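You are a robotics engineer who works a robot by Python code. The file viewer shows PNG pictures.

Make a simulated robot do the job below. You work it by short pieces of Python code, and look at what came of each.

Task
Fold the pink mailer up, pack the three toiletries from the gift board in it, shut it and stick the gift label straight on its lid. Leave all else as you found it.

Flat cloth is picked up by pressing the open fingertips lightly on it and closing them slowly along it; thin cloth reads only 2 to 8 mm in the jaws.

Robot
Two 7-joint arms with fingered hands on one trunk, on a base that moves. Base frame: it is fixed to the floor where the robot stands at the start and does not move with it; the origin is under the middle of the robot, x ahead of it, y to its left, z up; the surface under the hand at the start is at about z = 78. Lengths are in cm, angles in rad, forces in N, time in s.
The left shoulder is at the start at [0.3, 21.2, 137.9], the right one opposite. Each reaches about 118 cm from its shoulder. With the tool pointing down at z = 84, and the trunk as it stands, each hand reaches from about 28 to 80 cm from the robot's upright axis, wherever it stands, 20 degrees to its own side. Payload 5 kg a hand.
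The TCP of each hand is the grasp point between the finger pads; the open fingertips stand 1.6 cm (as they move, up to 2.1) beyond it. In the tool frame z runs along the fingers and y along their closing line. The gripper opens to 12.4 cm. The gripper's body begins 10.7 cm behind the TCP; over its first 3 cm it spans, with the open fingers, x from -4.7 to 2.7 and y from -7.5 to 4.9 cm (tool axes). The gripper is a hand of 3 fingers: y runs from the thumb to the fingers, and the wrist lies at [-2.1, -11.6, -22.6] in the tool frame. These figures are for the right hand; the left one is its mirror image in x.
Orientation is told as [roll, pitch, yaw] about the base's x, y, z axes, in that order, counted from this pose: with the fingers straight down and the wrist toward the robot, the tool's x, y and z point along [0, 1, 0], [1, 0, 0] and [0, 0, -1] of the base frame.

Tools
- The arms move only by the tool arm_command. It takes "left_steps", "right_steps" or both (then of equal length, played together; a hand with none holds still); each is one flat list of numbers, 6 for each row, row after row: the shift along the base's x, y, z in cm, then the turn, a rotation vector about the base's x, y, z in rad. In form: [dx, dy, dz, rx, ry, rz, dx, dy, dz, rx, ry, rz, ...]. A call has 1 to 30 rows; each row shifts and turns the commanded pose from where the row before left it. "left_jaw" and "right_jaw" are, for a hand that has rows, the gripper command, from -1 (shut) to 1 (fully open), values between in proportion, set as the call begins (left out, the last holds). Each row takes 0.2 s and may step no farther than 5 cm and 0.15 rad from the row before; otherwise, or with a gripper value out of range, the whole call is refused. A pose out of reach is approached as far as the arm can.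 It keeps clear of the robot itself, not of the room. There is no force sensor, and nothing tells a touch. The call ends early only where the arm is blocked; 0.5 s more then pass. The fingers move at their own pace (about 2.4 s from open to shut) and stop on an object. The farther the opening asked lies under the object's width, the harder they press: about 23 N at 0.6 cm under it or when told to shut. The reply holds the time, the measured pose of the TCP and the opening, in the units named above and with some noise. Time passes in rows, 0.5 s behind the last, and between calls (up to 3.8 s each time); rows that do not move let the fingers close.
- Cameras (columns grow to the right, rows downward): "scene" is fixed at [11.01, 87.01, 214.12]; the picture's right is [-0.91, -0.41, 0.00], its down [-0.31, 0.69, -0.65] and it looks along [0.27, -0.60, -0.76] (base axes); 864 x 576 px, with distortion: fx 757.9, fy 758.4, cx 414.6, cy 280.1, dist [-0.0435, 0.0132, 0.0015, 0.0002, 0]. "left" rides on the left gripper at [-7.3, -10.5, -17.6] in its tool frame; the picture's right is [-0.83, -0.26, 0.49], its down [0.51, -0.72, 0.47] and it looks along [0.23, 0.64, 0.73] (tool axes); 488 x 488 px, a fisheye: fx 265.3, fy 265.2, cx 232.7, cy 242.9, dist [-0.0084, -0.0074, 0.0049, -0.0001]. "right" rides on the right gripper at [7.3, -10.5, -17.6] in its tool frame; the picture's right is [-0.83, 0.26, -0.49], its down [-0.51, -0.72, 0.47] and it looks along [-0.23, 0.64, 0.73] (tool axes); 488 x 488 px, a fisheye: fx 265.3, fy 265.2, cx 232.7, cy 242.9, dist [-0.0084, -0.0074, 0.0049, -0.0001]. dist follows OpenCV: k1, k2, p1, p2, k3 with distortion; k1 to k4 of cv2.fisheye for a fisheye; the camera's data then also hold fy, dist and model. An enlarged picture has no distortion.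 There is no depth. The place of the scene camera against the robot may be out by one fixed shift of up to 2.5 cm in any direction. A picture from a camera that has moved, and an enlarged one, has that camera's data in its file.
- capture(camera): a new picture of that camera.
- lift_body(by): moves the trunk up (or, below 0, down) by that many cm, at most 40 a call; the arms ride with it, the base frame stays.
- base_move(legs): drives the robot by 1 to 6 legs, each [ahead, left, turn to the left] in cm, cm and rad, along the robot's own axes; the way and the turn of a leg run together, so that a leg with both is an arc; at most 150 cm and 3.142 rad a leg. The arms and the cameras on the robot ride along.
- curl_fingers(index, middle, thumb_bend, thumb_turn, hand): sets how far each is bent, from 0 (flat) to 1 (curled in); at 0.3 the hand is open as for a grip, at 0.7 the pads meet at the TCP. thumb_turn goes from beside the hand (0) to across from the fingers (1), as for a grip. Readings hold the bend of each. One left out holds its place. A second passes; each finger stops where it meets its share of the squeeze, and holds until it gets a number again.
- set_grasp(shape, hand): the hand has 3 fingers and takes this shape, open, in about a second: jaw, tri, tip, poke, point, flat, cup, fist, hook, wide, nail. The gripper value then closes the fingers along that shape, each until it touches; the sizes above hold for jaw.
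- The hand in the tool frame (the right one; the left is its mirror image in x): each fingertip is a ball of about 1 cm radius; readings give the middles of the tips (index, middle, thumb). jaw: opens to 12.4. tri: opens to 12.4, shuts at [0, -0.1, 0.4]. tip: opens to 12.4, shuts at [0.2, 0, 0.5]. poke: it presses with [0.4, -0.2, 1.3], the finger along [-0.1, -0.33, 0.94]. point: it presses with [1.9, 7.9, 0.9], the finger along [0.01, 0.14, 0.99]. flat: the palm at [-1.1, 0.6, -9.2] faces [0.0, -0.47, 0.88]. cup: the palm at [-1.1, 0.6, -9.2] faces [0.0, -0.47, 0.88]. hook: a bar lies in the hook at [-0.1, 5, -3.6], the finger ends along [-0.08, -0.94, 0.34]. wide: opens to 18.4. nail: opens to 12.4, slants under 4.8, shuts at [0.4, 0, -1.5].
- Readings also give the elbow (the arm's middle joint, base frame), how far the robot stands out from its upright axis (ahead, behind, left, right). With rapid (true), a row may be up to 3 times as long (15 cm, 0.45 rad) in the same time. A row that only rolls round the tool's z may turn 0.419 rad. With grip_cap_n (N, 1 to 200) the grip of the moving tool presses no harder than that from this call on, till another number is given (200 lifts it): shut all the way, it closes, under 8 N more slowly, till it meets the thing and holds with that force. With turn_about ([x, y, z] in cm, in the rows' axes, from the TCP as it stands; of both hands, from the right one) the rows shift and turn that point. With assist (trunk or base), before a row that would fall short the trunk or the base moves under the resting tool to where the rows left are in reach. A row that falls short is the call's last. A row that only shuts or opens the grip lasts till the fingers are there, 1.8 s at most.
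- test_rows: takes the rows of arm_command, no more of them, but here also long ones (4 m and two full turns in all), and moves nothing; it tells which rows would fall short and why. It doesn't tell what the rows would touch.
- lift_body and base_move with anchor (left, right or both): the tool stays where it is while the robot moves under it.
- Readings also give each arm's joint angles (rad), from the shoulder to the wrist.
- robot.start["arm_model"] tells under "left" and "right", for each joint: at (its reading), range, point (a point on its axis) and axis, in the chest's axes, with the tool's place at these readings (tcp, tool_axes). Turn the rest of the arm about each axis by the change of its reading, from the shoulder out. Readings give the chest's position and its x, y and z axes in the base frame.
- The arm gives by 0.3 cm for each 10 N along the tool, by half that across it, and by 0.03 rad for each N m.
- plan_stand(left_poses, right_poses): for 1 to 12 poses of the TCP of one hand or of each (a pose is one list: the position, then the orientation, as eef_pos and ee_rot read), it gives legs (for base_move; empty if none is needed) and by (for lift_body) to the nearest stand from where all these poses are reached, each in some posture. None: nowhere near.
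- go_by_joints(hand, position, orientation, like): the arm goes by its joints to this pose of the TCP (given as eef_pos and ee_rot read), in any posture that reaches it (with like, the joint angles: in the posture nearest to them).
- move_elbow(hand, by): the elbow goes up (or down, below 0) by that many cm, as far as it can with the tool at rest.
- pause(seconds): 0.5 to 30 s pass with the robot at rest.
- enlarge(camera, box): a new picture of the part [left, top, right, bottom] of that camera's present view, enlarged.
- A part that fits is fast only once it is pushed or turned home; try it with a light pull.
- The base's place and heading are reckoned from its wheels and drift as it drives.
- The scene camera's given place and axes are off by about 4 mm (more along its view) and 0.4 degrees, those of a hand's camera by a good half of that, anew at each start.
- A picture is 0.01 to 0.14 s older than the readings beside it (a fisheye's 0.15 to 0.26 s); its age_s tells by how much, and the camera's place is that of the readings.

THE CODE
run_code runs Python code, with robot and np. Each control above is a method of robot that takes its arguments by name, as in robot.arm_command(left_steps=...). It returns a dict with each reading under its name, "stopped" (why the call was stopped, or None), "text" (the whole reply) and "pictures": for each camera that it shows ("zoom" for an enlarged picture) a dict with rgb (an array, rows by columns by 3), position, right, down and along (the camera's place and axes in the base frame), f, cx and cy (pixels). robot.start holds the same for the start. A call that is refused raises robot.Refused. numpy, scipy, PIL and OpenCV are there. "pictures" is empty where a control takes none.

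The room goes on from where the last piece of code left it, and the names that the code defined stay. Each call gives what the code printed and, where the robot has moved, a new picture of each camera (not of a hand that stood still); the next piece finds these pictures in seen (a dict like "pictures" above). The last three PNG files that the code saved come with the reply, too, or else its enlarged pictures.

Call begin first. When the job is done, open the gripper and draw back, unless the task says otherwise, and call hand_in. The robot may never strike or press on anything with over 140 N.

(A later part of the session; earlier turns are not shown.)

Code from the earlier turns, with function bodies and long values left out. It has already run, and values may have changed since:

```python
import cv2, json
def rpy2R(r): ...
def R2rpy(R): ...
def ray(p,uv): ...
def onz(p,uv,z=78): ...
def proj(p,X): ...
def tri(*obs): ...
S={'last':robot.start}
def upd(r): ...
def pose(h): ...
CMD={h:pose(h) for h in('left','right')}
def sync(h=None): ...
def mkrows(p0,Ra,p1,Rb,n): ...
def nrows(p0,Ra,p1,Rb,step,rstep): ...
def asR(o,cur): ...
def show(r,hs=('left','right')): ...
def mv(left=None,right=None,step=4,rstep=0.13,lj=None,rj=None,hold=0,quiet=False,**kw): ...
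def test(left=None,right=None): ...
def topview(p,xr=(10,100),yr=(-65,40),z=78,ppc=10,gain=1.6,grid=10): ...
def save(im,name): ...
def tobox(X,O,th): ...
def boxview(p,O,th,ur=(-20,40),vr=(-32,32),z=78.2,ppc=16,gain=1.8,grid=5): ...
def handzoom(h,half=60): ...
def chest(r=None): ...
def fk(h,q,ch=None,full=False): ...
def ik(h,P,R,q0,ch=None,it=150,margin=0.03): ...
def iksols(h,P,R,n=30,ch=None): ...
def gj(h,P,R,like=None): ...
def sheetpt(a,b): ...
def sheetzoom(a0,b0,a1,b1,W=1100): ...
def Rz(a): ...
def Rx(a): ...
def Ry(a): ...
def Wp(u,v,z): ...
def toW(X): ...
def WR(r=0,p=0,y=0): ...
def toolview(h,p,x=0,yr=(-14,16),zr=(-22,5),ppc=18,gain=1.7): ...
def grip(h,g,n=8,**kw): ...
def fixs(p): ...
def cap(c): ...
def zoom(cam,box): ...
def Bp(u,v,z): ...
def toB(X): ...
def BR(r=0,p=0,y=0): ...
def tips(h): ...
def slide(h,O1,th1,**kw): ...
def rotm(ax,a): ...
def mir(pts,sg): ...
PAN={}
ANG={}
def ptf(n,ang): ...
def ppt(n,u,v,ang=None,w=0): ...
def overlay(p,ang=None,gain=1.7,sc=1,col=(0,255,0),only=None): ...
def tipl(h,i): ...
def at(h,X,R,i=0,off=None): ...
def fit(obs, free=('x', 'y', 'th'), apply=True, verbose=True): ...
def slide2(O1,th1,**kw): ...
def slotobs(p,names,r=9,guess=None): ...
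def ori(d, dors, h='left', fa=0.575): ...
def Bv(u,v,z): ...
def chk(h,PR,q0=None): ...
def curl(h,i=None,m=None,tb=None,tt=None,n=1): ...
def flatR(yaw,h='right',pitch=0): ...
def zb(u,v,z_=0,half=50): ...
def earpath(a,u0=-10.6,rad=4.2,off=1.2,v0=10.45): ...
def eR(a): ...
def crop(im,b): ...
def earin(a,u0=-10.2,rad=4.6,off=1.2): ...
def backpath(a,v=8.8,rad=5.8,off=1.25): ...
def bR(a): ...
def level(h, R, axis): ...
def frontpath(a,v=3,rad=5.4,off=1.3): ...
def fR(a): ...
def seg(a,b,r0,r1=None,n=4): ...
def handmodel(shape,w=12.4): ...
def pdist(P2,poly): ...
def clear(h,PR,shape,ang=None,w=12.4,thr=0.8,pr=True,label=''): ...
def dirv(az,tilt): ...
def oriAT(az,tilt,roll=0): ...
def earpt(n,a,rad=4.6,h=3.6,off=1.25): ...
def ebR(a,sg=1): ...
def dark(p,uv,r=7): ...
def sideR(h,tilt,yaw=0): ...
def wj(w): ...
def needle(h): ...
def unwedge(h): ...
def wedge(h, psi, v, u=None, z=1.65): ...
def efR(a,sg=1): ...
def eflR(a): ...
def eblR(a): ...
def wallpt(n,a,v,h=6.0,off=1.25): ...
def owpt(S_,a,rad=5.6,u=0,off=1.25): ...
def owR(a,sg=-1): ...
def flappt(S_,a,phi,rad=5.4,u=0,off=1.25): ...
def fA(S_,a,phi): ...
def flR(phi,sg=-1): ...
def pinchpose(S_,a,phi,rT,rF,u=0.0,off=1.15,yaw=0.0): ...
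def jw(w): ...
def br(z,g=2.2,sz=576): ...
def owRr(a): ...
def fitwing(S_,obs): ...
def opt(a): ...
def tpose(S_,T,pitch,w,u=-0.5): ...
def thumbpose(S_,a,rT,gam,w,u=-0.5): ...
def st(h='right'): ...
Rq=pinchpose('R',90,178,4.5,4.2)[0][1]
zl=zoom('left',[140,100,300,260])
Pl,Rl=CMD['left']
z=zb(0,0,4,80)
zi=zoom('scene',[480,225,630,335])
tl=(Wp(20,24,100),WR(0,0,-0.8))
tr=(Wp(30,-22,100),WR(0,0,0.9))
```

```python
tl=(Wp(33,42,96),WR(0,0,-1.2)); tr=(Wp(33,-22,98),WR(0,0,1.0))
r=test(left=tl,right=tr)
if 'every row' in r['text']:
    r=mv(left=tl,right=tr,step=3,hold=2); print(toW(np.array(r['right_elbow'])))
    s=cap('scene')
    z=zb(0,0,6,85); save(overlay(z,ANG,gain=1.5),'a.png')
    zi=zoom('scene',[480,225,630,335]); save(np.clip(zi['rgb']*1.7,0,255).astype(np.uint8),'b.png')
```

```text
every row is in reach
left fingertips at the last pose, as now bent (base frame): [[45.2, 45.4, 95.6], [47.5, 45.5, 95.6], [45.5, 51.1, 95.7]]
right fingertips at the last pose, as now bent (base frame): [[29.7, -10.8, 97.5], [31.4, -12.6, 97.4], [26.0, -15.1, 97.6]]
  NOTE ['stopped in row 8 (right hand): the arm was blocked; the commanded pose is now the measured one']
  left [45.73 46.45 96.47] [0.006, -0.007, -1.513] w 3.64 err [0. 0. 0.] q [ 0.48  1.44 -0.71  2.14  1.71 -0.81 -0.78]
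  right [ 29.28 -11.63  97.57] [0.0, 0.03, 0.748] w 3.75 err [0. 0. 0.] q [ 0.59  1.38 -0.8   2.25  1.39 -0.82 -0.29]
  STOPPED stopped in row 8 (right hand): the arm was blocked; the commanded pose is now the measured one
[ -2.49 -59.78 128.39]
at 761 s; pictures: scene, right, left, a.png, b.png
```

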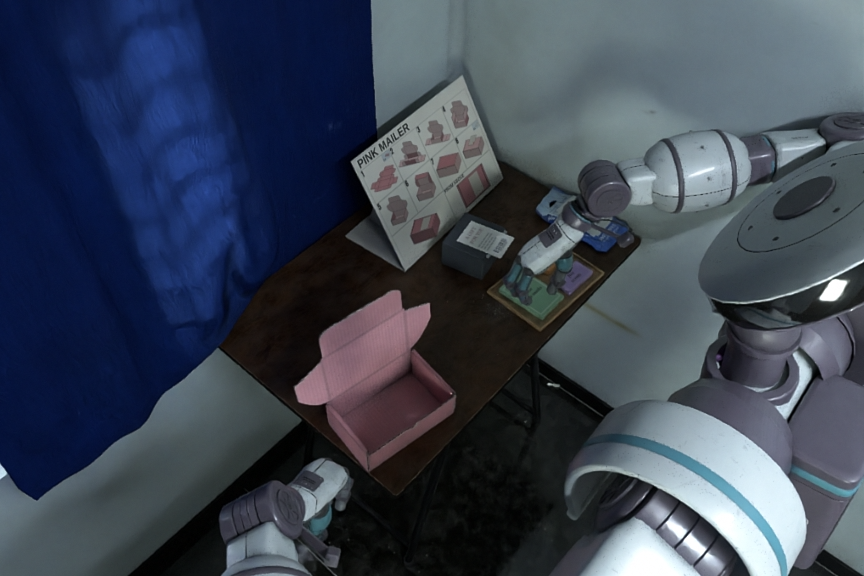

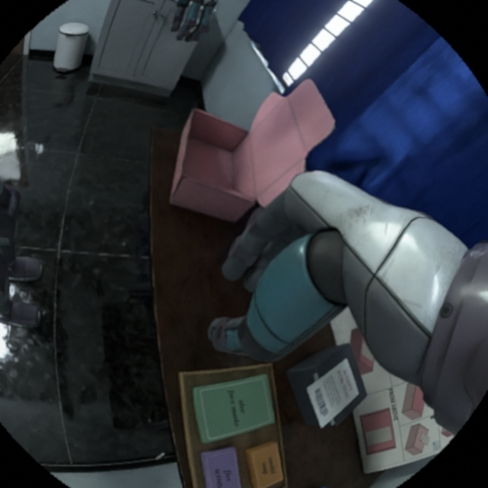

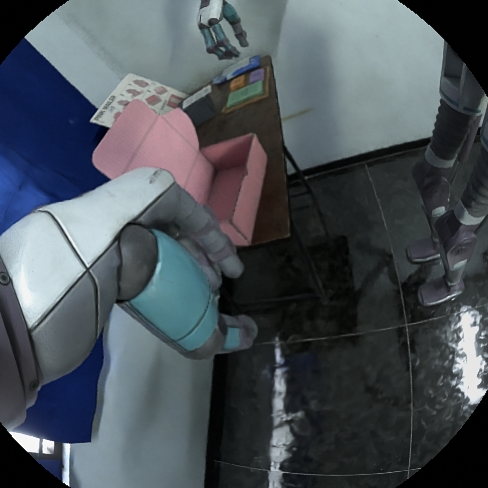

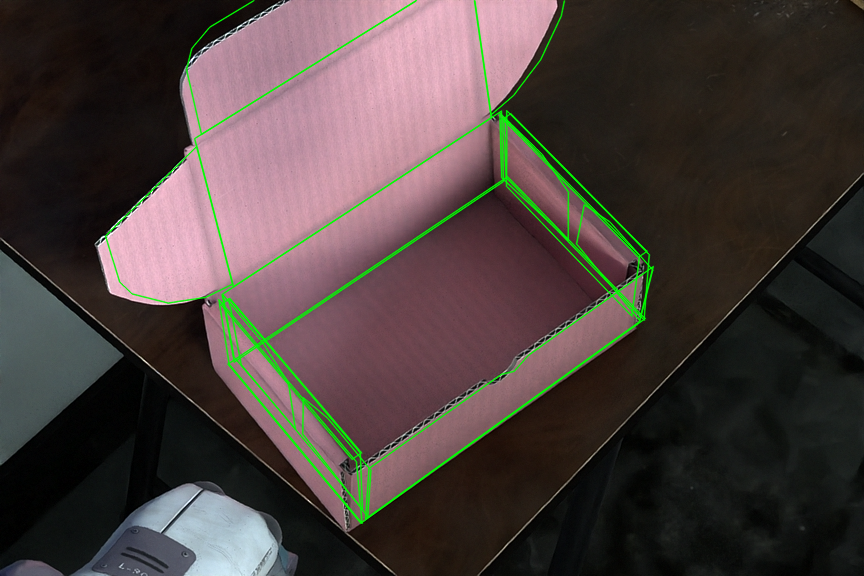

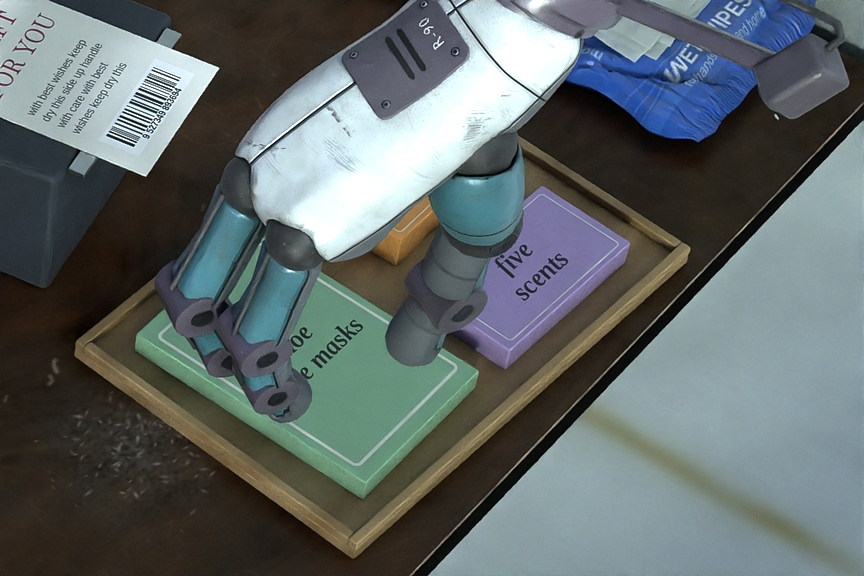

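```python
r=upd(robot.move_elbow(hand='right',by=-24)); sync('right'); sync('left')
print(r['stopped'],toW(np.array(r['right_elbow'])),r['right_joint angles'])
cp=np.array(r['chest position']); ca=np.array(r['chest axes'])
print('shoulder',toW(cp-21.2*ca[1]),'upper arm',np.linalg.norm(cp-21.2*ca[1]-np.array(r['right_elbow'])))
pr_=cap('right'); zr=zoom('right',[150,330,390,488]); save(np.clip(zr['rgb']*1.6,0,255).astype(np.uint8),'a.png')
print(zr['rgb'].shape)
```

```text
None [ -7.59 -48.91 105.14] [0.091, 0.838, -0.002, 2.248, 1.218, -1.41, -0.466]
shoulder [-11.68 -13.26 137.72] upper arm 48.470001708850816
(488, 488, 3)
at 763 s; pictures: scene, a.png
```

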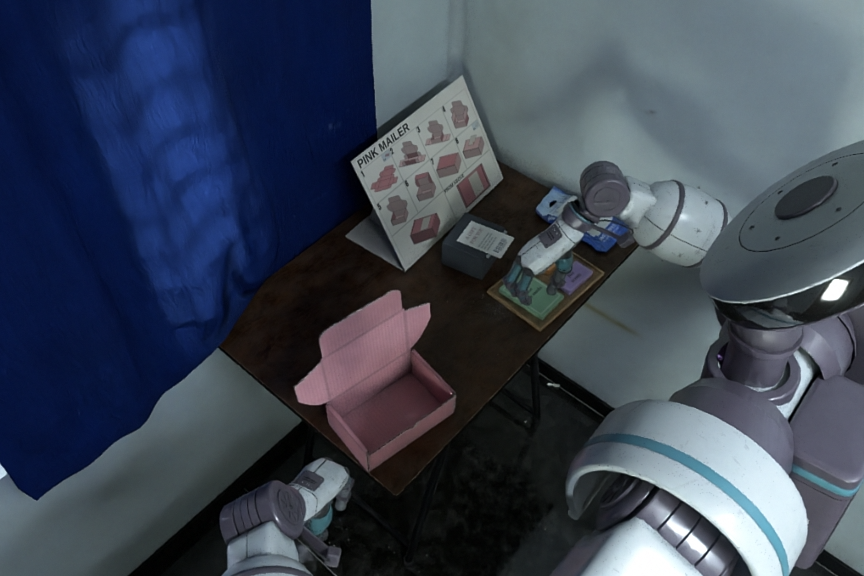

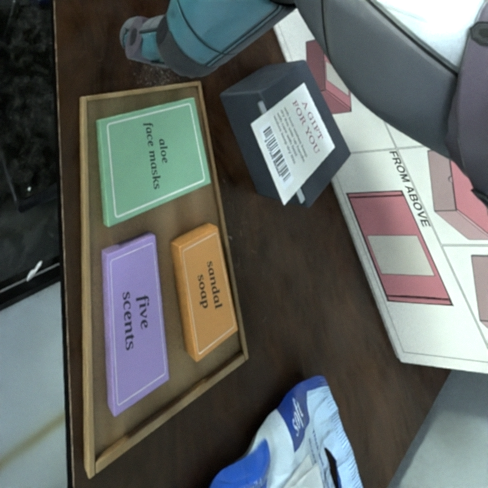

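```python
zr_old=zr
r=upd(robot.base_move(legs=[[1.0,6.5,0]])); sync('left'); sync('right')
print(r['stopped'],r['robot x, y, heading'],toW(np.array(r['robot x, y, heading'][:2]+[0])),toW(np.array(r['right_elbow'])))
cp=np.array(r['chest position']); ca=np.array(r['chest axes']); print('shoulder',toW(cp-21.2*ca[1]))
print(toW(CMD['right'][0]),toW(CMD['left'][0]))
zi=zoom('scene',[480,225,630,335]); save(np.clip(zi['rgb']*1.7,0,255).astype(np.uint8),'b.png')
```

```text
None [-2.57, 33.25, -0.28] [-9.29 14.34  0.  ] [ -6.65 -42.37 105.43]
shoulder [-10.64  -6.65 137.89]
[ 34.79 -13.22  97.42] [34.47 46.95 96.38]
at 765 s; pictures: scene, right, left, b.png
```

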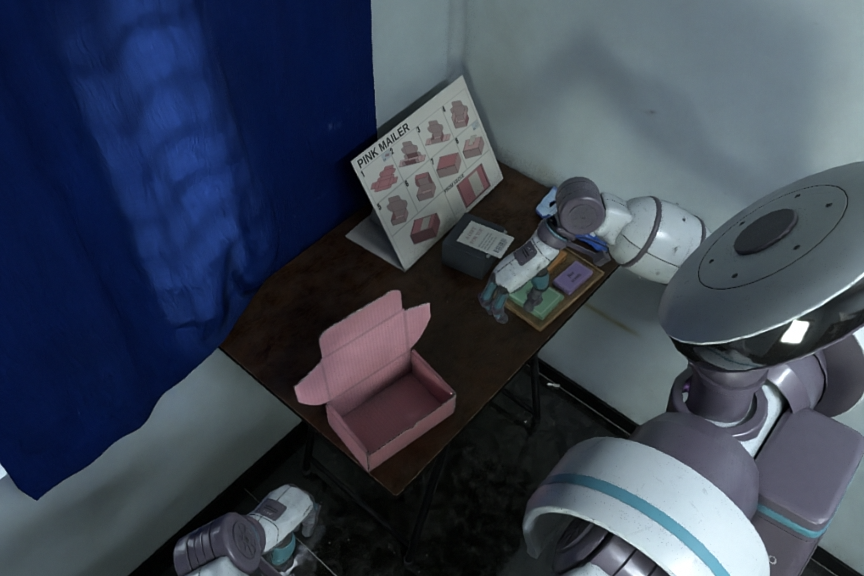

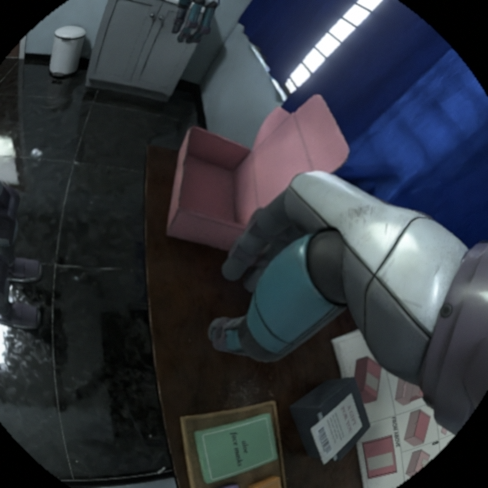

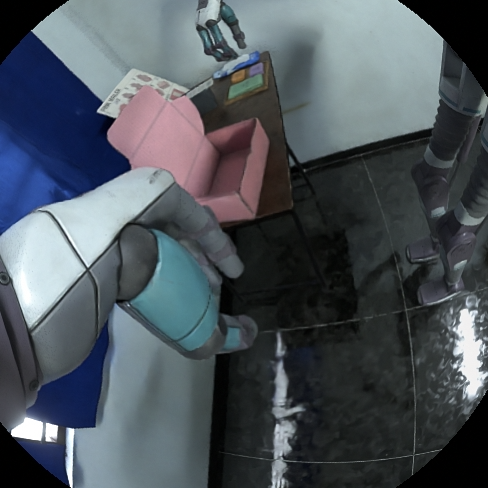

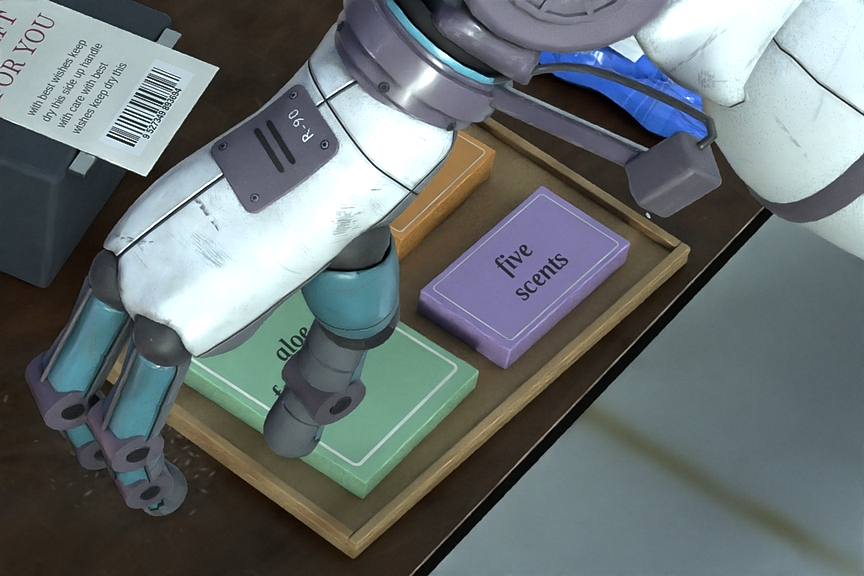

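```python
tr=(Wp(24,-43,102),WR(0,-0.0,-0.35))
r=test(right=tr)
if 'every row' in r['text']:
    r=mv(right=tr,step=3,hold=2); print(toW(np.array(r['right_elbow'])))
    zi=zoom('scene',[480,225,630,335]); save(np.clip(zi['rgb']*1.7,0,255).astype(np.uint8),'b.png')
```

```text
every row is in reach
right fingertips at the last pose, as now bent (base frame): [[16.0, -32.1, 101.6], [14.7, -34.1, 101.5], [11.0, -29.5, 101.6]]
  right [ 13.49 -31.21 102.13] [-0.001, -0.003, -0.633] w 3.75 err [-0.09 -0.15  0.13] q [-0.39  0.58  0.85  2.35  0.78 -1.5   0.23]
[-25.94 -35.23 103.09]
at 768 s; pictures: scene, right, b.png
```

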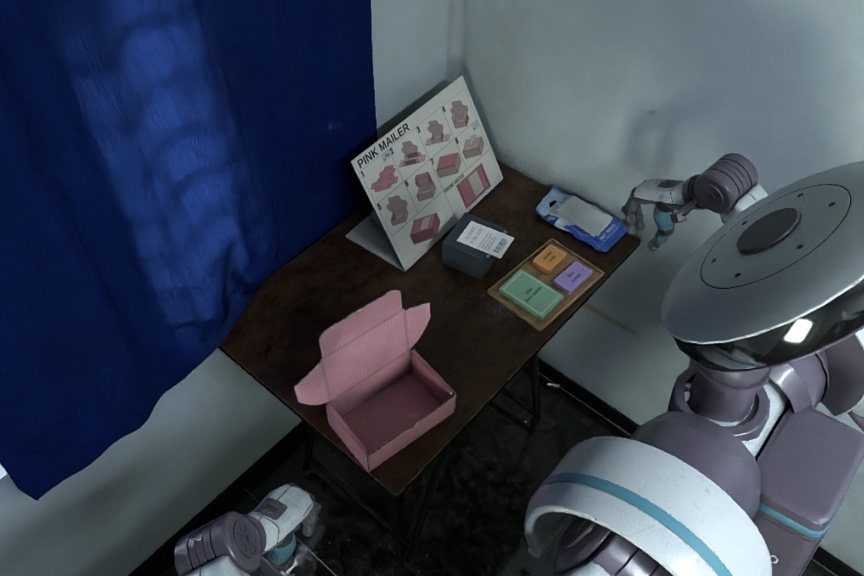

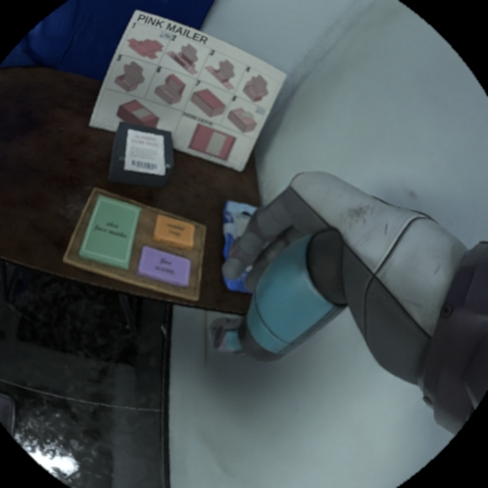

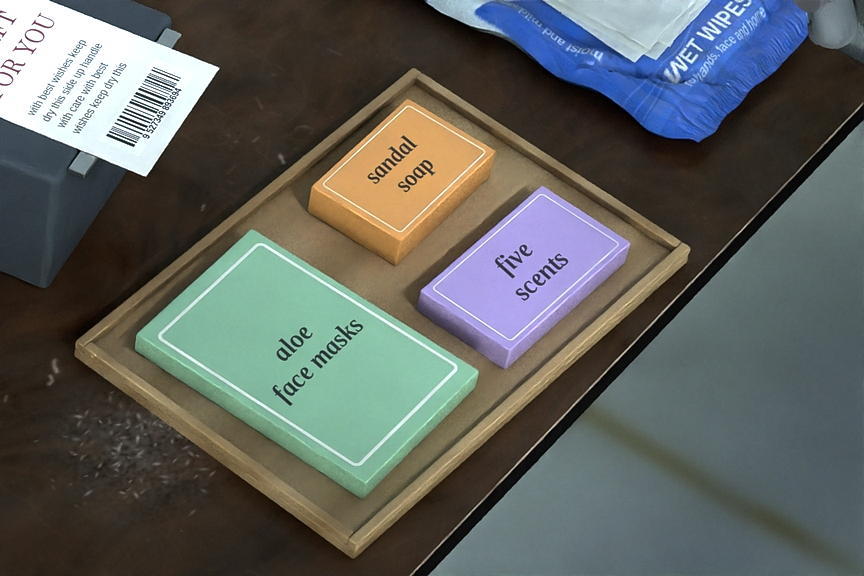

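```python
zr=zoom('right',[58,170,218,330]); save(cv2.resize(np.clip(zr['rgb']*1.8,0,255).astype(np.uint8),None,fx=2,fy=2,interpolation=cv2.INTER_CUBIC),'a.png')
zr2=zoom('right',[100,108,190,198]); save(cv2.resize(np.clip(zr2['rgb']*1.6,0,255).astype(np.uint8),None,fx=2,fy=2,interpolation=cv2.INTER_CUBIC),'b.png')
zs2=zoom('scene',[420,205,540,290]); save(np.clip(zs2['rgb']*1.7,0,255).astype(np.uint8),'c.png')
```

```text
at 768 s; pictures: a.png, b.png, c.png
```

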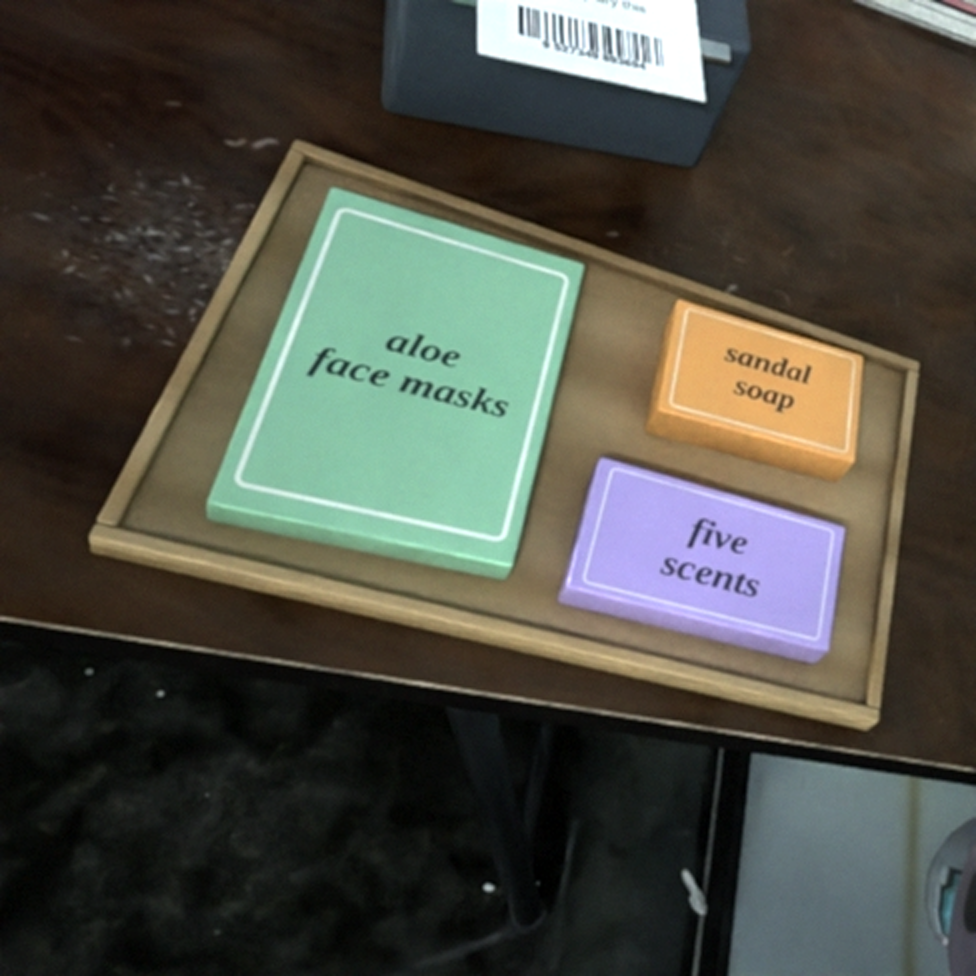

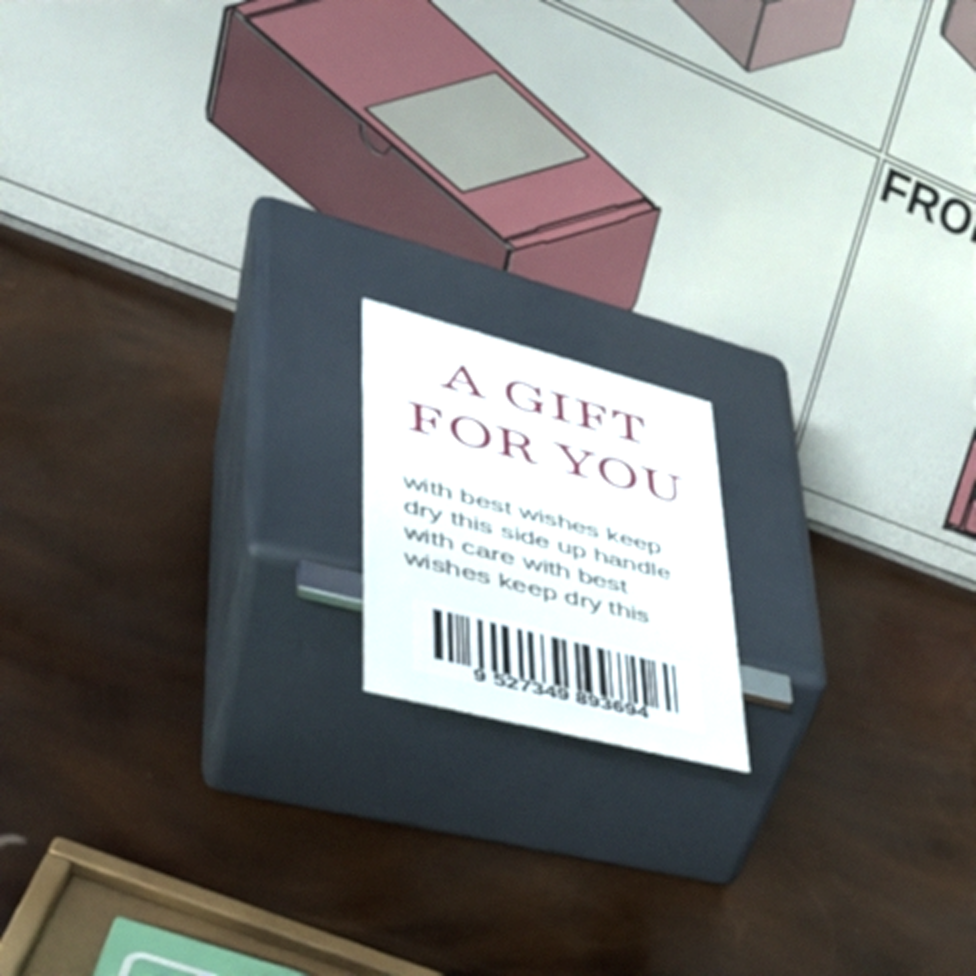

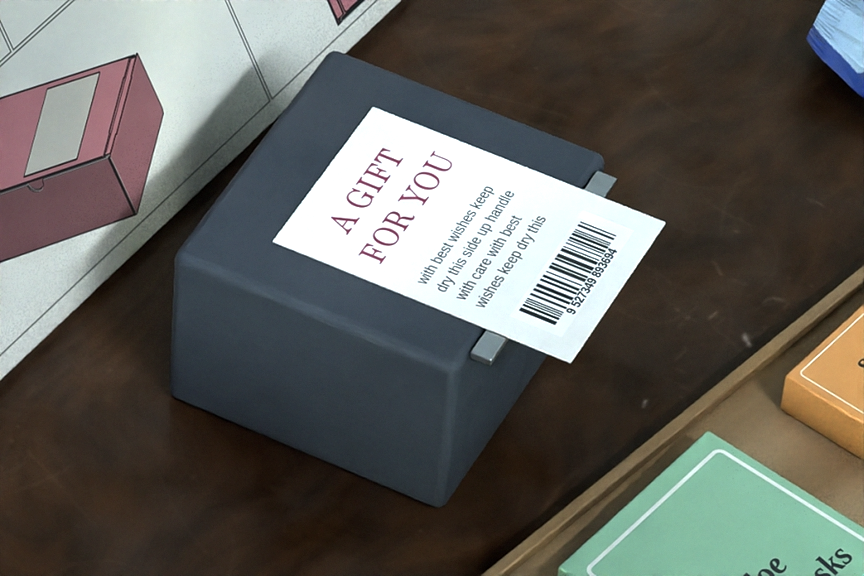

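```python
def T2(a_,b_,pa=zi,pb=zr):
    X_,e=tri((pa,a_),(pb,((b_[0]+.5)/2-.5,(b_[1]+.5)/2-.5))); return X_,e[0]
IT={'green':[((253,230),(584,264)),((136,334),(331,188)),((362,481),(208,503)),((478,371),(512,562))],
'orange':[((407,99),(862,353)),((312,185),(677,299)),((400,240),(655,410)),((494,150),(852,462))],
'purple':[((542,186),(845,526)),((421,290),(601,458)),((510,349),(563,587)),((629,242),(829,649))],
'tray':[((414,68),(920,363)),((75,344),(297,141)),((353,545),(90,535)),((689,248),(879,717))],
'gbot':[((362,499),(208,519))],'obot':[((396,265),(647,432))],'pbot':[((505,369),(559,602))],'tbot':[((353,558),(91,551))]}
ITW={}
for n,L_ in IT.items():
    ITW[n]=np.array([toW(T2(*x)[0]) for x in L_]); print(n,ITW[n].round(2).tolist(),[T2(*x)[1] for x in L_])
    if len(L_)==4: print('   sides',[round(float(np.linalg.norm(ITW[n][i]-ITW[n][i-1])),2) for i in range(4)],'centre',ITW[n].mean(0).round(2))
LB=[((373,107),(712,402)),((273,241),(362,298)),((571,363),(364,690)),((665,223),(750,772))]
LW=np.array([toW(T2(*x,pa=zs2,pb=zr2)[0]) for x in LB]); print('label',LW.round(2).tolist(),[T2(*x,pa=zs2,pb=zr2)[1] for x in LB],[round(float(np.linalg.norm(LW[i]-LW[i-1])),2) for i in range(4)])
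for x in [((492,362),(298,587)),((615,178),(793,695)),((455,375),(250,550)),((443,506),(208,785)),((177,262),(258,200)),((335,53),(782,358))]: print(toW(T2(*x,pa=zs2,pb=zr2)[0]).round(2),T2(*x,pa=zs2,pb=zr2)[1])
```

```text
green [[47.68, -37.2, 79.67], [48.05, -28.78, 79.58], [35.65, -28.33, 79.65], [35.27, -36.69, 79.81]] [0.09, 0.16, 0.19, 0.07]
   sides [12.42, 8.44, 12.41, 8.37] centre [ 41.66 -32.75  79.68]
orange [[46.61, -47.99, 80.36], [46.85, -40.61, 80.34], [41.86, -40.37, 80.36], [41.68, -47.85, 80.28]] [0.09, 0.16, 0.2, 0.2]
   sides [4.94, 7.39, 4.99, 7.49] centre [ 44.25 -44.2   80.34]
purple [[38.99, -47.74, 79.96], [39.68, -38.86, 79.94], [34.64, -38.29, 80.22], [34.09, -47.33, 80.0]] [0.1, 0.15, 0.17, 0.12]
   sides [4.91, 8.91, 5.08, 9.06] centre [ 36.85 -43.06  80.03]
tray [[48.13, -51.25, 78.82], [50.24, -27.24, 78.7], [34.33, -25.79, 78.88], [32.18, -49.62, 79.1]] [0.11, 0.08, 0.12, 0.06]
   sides [16.03, 24.1, 15.98, 23.92] centre [ 41.22 -38.48  78.88]
gbot [[35.55, -28.34, 78.58]] [0.1]
obot [[41.92, -40.51, 78.58]] [0.13]
pbot [[34.76, -38.46, 78.66]] [0.12]
tbot [[34.22, -25.81, 78.04]] [0.11]
label [[63.29, -37.6, 85.4], [61.87, -30.07, 85.42], [50.58, -32.1, 85.42], [52.03, -39.64, 85.35]] [0.11, 0.14, 0.14, 0.13] [11.44, 7.66, 11.48, 7.67]
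[ 52.72 -30.49  85.35] 0.11
[ 54.66 -40.31  85.4 ] 0.09
[ 53.51 -29.47  85.05] 0.07
[ 53.44 -29.5   78.18] 0.13
[ 64.1  -27.53  84.99] 0.06
[ 66.11 -39.05  85.28] 0.07
at 768 s; pictures: none, as the robot has not moved
```

```python
z=zb(0,0,9,95); save(np.clip(z['rgb']*1.5,0,255).astype(np.uint8),'a.png')
l=cap('left'); zl=zoom('left',[100,70,290,260]); save(cv2.resize(np.clip(zl['rgb']*1.3,0,255).astype(np.uint8),None,fx=2,fy=2,interpolation=cv2.INTER_CUBIC),'b.png')
for k in ('lid','tuck','dL','dR','B'): print(k,PAN[k])
```

```text
lid ('B', (14.15, 0), (0, -1, 0), [(14.15, -9.65), (27.15, -9.65), (27.15, 9.65), (14.15, 9.65)])
tuck ('lid', (27.15, 0), (0, -1, 0), [(27.15, -9.2), (32.3, -9.1), (33.5, -8.5), (34.2, -7.2), (34.2, 7.2), (33.5, 8.5), (32.3, 9.1), (27.15, 9.2)])
dL ('lid', (0, 9.65), (1, 0, 0), [(14.4, 9.65), (14.8, 11.5), (16.3, 13.8), (18.8, 15.7), (20.3, 16.2), (24.3, 16.2), (26.5, 9.65)])
dR ('lid', (0, -9.65), (-1, 0, 0), [(14.4, -9.65), (14.8, -11.5), (16.3, -13.8), (18.8, -15.7), (20.3, -16.2), (24.3, -16.2), (26.5, -9.65)])
B ('base', (6.7, 0), (0, -1, 0), [(6.7, -10.45), (14.15, -10.45), (14.15, 10.45), (6.7, 10.45)])
at 768 s; pictures: a.png, b.png
```

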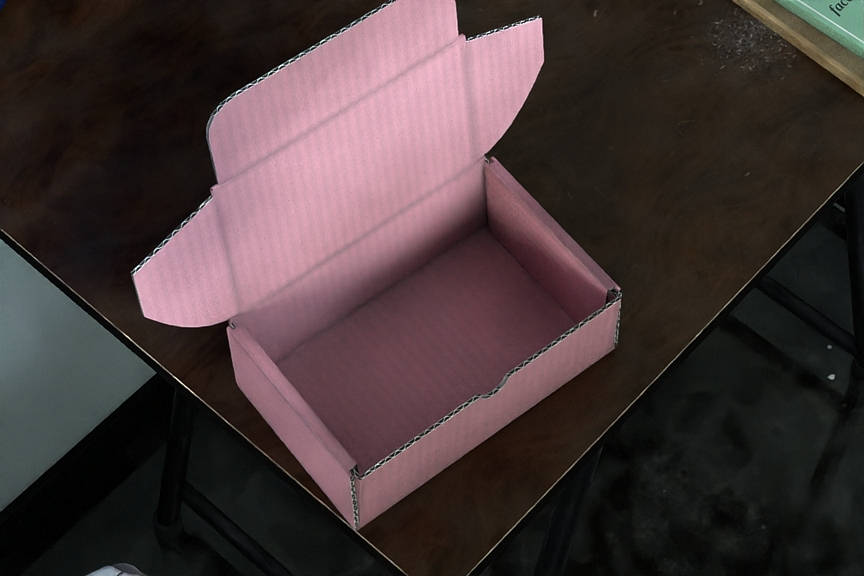

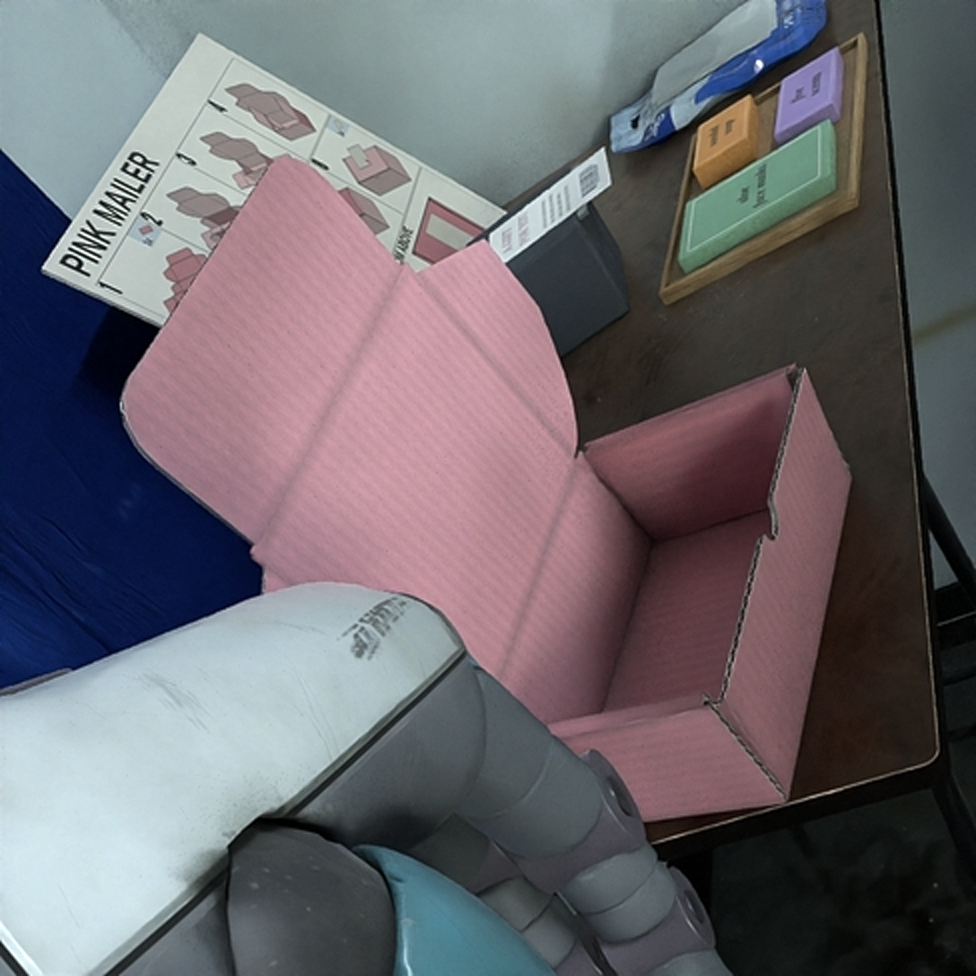

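```python
h2=lambda b_:((b_[0]+.5)/2-.5,(b_[1]+.5)/2-.5)
C_=[('base',-6.8,10.9,(357,529),(786,800)),('base',-6.8,-10.9,(616,347),(850,478)),('F',-14,-10.45,(619,292),(803,370)),('F',-14,10.45,(359,477),(716,705)),
('lid',27.15,9.65,(213,186),(252,550)),('lid',27.15,-9.65,(463,35),(405,265)),('dR',24.3,-16.2,(542,17),(484,240)),('lid',14.15,-9.65,(485,158),(579,455))]
obs=[]
for n,u,v,a_,b_ in C_:
    obs+=[(z,n,u,v,a_),(zl,n,u,v,h2(b_))]
obs+=[(z,'dL',24.3,16.2,(132,272))]
fit(obs,free=('x','y','th','F','B','lid','dL','dR'))
for n,u,v,a_,b_ in C_:
    X_,e=tri((z,a_),(zl,h2(b_))); print(n,u,v,toB(X_).round(2),toB(ppt(n,u,v,ANG)).round(2),e[0])
save(overlay(z,ANG,gain=1.4),'a.png'); save(overlay(zl,ANG,gain=1.2,sc=2),'b.png')
```

```text
{'x': 49.184, 'y': 15.991, 'th': -0.485, 'F': 86.429, 'B': 88.857, 'lid': -5.118, 'dL': 2.344, 'dR': -1.709} res [0.21 0.23 0.17 0.26 0.15 0.27 0.35 0.33 0.2  0.33 0.21 0.28 0.31 0.21 0.53 0.53 0.17] W [45.21 12.06 78.  ] -0.205
base -6.8 10.9 [-7.23 11.24  0.97] [-6.8  10.9   0.12] 0.14
base -6.8 -10.9 [ -6.95 -10.64   0.55] [ -6.8  -10.9    0.12] 0.18
F -14 -10.45 [ -7.21 -10.5    7.68] [ -7.15 -10.45   7.41] 0.02
F -14 10.45 [-7.36 10.9   7.81] [-7.15 10.45  7.41] 0.24
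lid 27.15 9.65 [ 7.75 10.02 21.03] [ 8.27  9.65 20.49] 0.01
lid 27.15 -9.65 [ 7.87 -9.21 20.89] [ 8.27 -9.65 20.49] 0.08
dR 24.3 -16.2 [  7.75 -15.68  17.97] [  8.15 -16.2   17.64] 0.11
lid 14.15 -9.65 [ 6.74 -9.97  8.  ] [ 6.85 -9.65  7.57] 0.17
at 768 s; pictures: a.png, b.png
```

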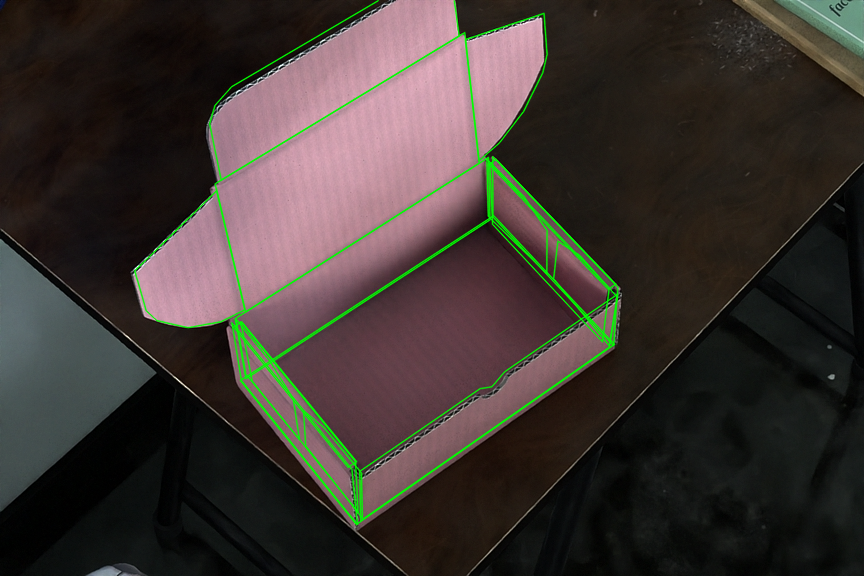

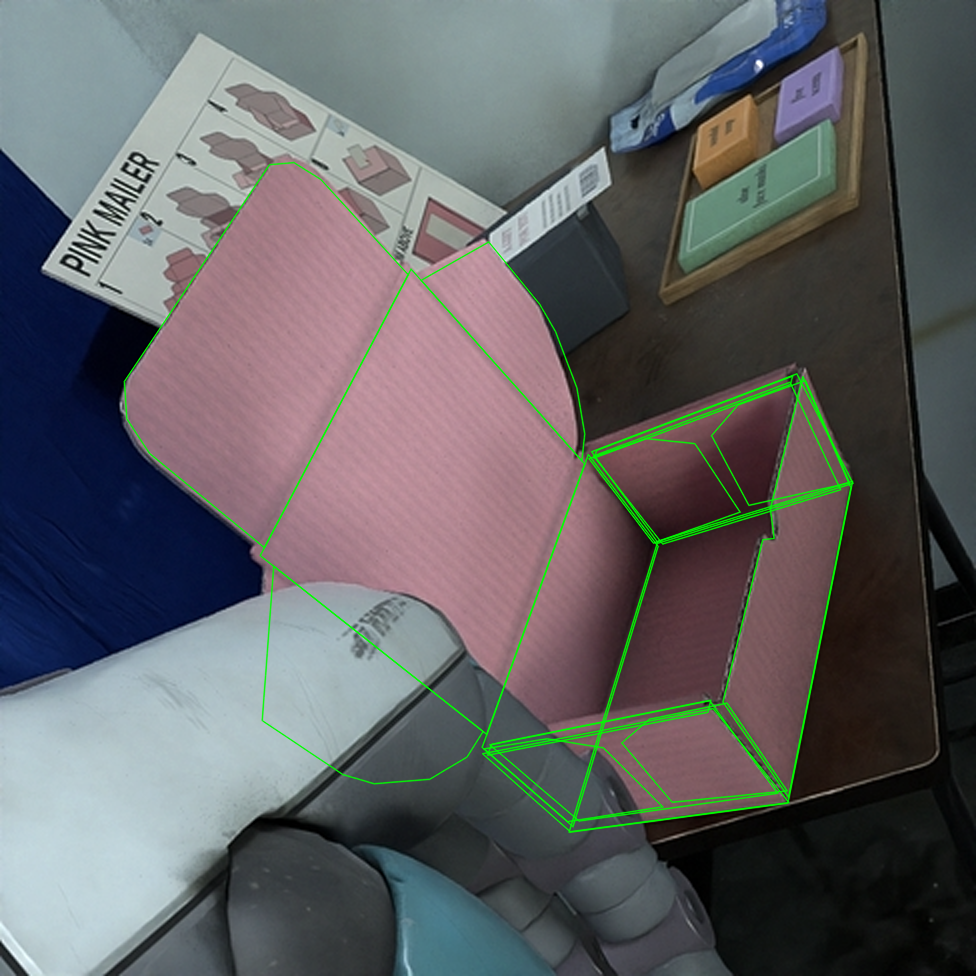

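```python
Rg=WR(0,0,np.pi/2-0.04)
r=test(right=[(Wp(36,-34,98),WR(0,0,0.8)),(Wp(41.4,-32.9,90),Rg),(Wp(41.4,-32.9,80),Rg)])
if 'every row' in r['text']:
    r=mv(right=[(Wp(36,-34,98),WR(0,0,0.8)),(Wp(41.4,-32.9,92),Rg)],rj=jw(9.6),step=3); print(toW(np.array(r['right_elbow'])))
    r=mv(right=(Wp(41.4,-32.9,83),Rg),step=2,hold=2); print(toW(np.array(r['right_elbow'])))
    print([toW(t).round(2) for t in tips('right')])
def drawW(p,polys,sc=1,gain=1.7,col=(255,0,0)):
    im=np.clip(p['rgb'].astype(float)*gain,0,255).astype(np.uint8)
    if sc!=1: im=cv2.resize(im,None,fx=sc,fy=sc,interpolation=cv2.INTER_CUBIC)
    im=np.ascontiguousarray(im)
    for Q in polys:
        X_=np.array([Wp(*q) for q in list(Q)+[Q[0]]]); X_=np.concatenate([np.linspace(X_[i],X_[i+1],8) for i in range(len(X_)-1)])
        uv=(proj(p,X_)+0.5)*sc-0.5
        cv2.polylines(im,[np.round(uv*8).astype(np.int32)],False,col,1,cv2.LINE_AA,3)
    return im
zr=zoom('right',[100,170,360,430]); save(drawW(zr,[ITW[k] for k in ('green','orange','purple','tray')],sc=2),'a.png')
```

```text
every row is in reach
right fingertips at the last pose, as now bent (base frame): [[33.0, -23.5, 79.7], [35.3, -24.1, 79.6], [32.0, -29.0, 79.7]]
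  right [ 33.  -26.2  92.1] [-0.001, -0.004, 1.252] w 9.72 err [-0.1  -0.04  0.1 ] q [ 0.28  0.96 -0.05  1.65  1.61 -1.6  -1.38]
[ -1.02 -45.52 110.37]
  right [ 33.05 -26.28  83.07] [-0.003, -0.002, 1.249] w 9.72 err [-0.05 -0.12  0.07] q [ 0.26  0.89 -0.11  1.53  1.54 -1.53 -1.5 ]
[ -0.98 -43.48 107.68]
[array([ 40.81, -27.3 ,  82.64]), array([ 43.18, -27.3 ,  82.66]), array([ 41.11, -38.9 ,  82.64])]
at 773 s; pictures: scene, right, a.png
```

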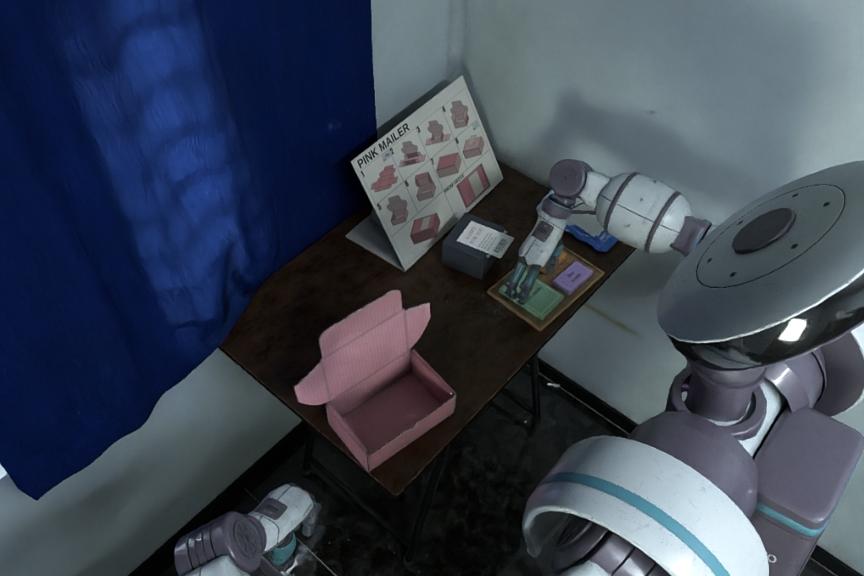

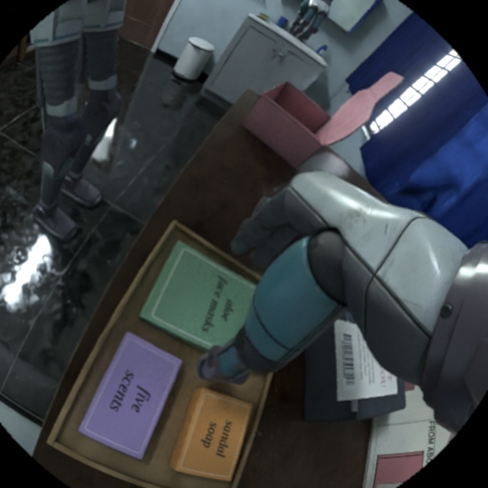

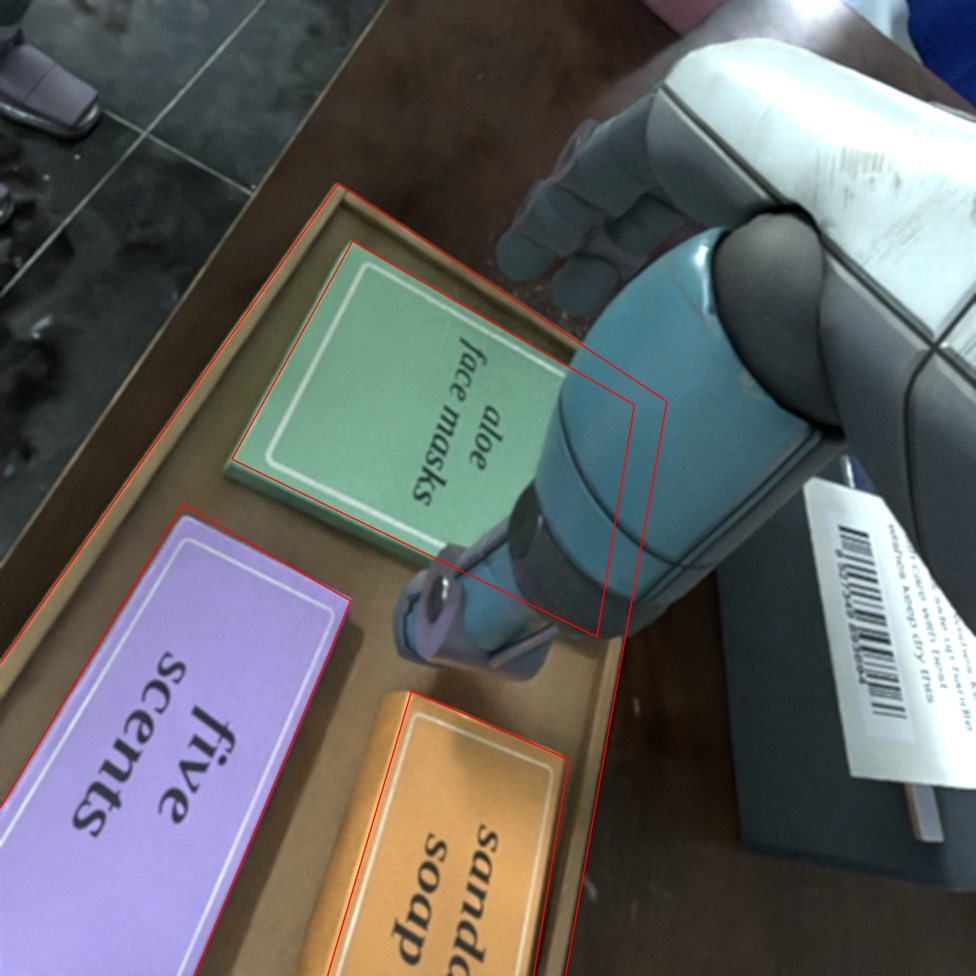

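```python
def stw(h='right'): print(S['last'][h+'_gripper_width'],toW(pose(h)[0]).round(2),[toW(t).round(2) for t in tips(h)])
r=mv(right=[(Wp(41.5,-32.65,82),Rg),(Wp(41.5,-32.65,80.55),Rg)],step=0.6,hold=1,quiet=True); stw()
r=mv(right=[(Wp(41.5,-33.45,80.5),Rg)],rj=jw(9.2),step=0.3,hold=1,quiet=True); stw()
r=mv(right=[(Wp(41.5,-33.45,79.95),Rg)],step=0.3,hold=1,quiet=True); stw()
r=mv(right=[(Wp(41.5,-33.45,79.95),Rg)],rj=-1,hold=6,quiet=True,grip_cap_n=8); stw()
zr=zoom('right',[100,170,360,430]); save(drawW(zr,[ITW[k] for k in ('green','orange','purple','tray')],sc=2),'a.png')
zi=zoom('scene',[480,250,600,335]); save(drawW(zi,[ITW[k] for k in ('green','orange','purple','tray')]),'b.png')
```

```text
9.72 [ 41.35 -32.76  80.58] [array([ 40.77, -27.03,  80.16]), array([ 43.15, -27.03,  80.18]), array([ 41.07, -38.63,  80.14])]
9.28 [ 41.44 -33.66  80.79] [array([ 40.83, -27.91,  80.42]), array([ 43.16, -28.11,  80.34]), array([ 41.2 , -39.5 ,  80.37])]
9.19 [ 41.48 -33.62  80.23] [array([ 40.85, -28.11,  79.68]), array([ 43.2 , -28.06,  79.78]), array([ 41.19, -39.29,  79.83])]
7.85 [ 41.45 -33.59  80.2 ] [array([ 40.74, -28.9 ,  79.72]), array([ 43.2 , -28.78,  79.72]), array([ 41.26, -38.91,  79.91])]
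at 779 s; pictures: scene, right, a.png, b.png
```

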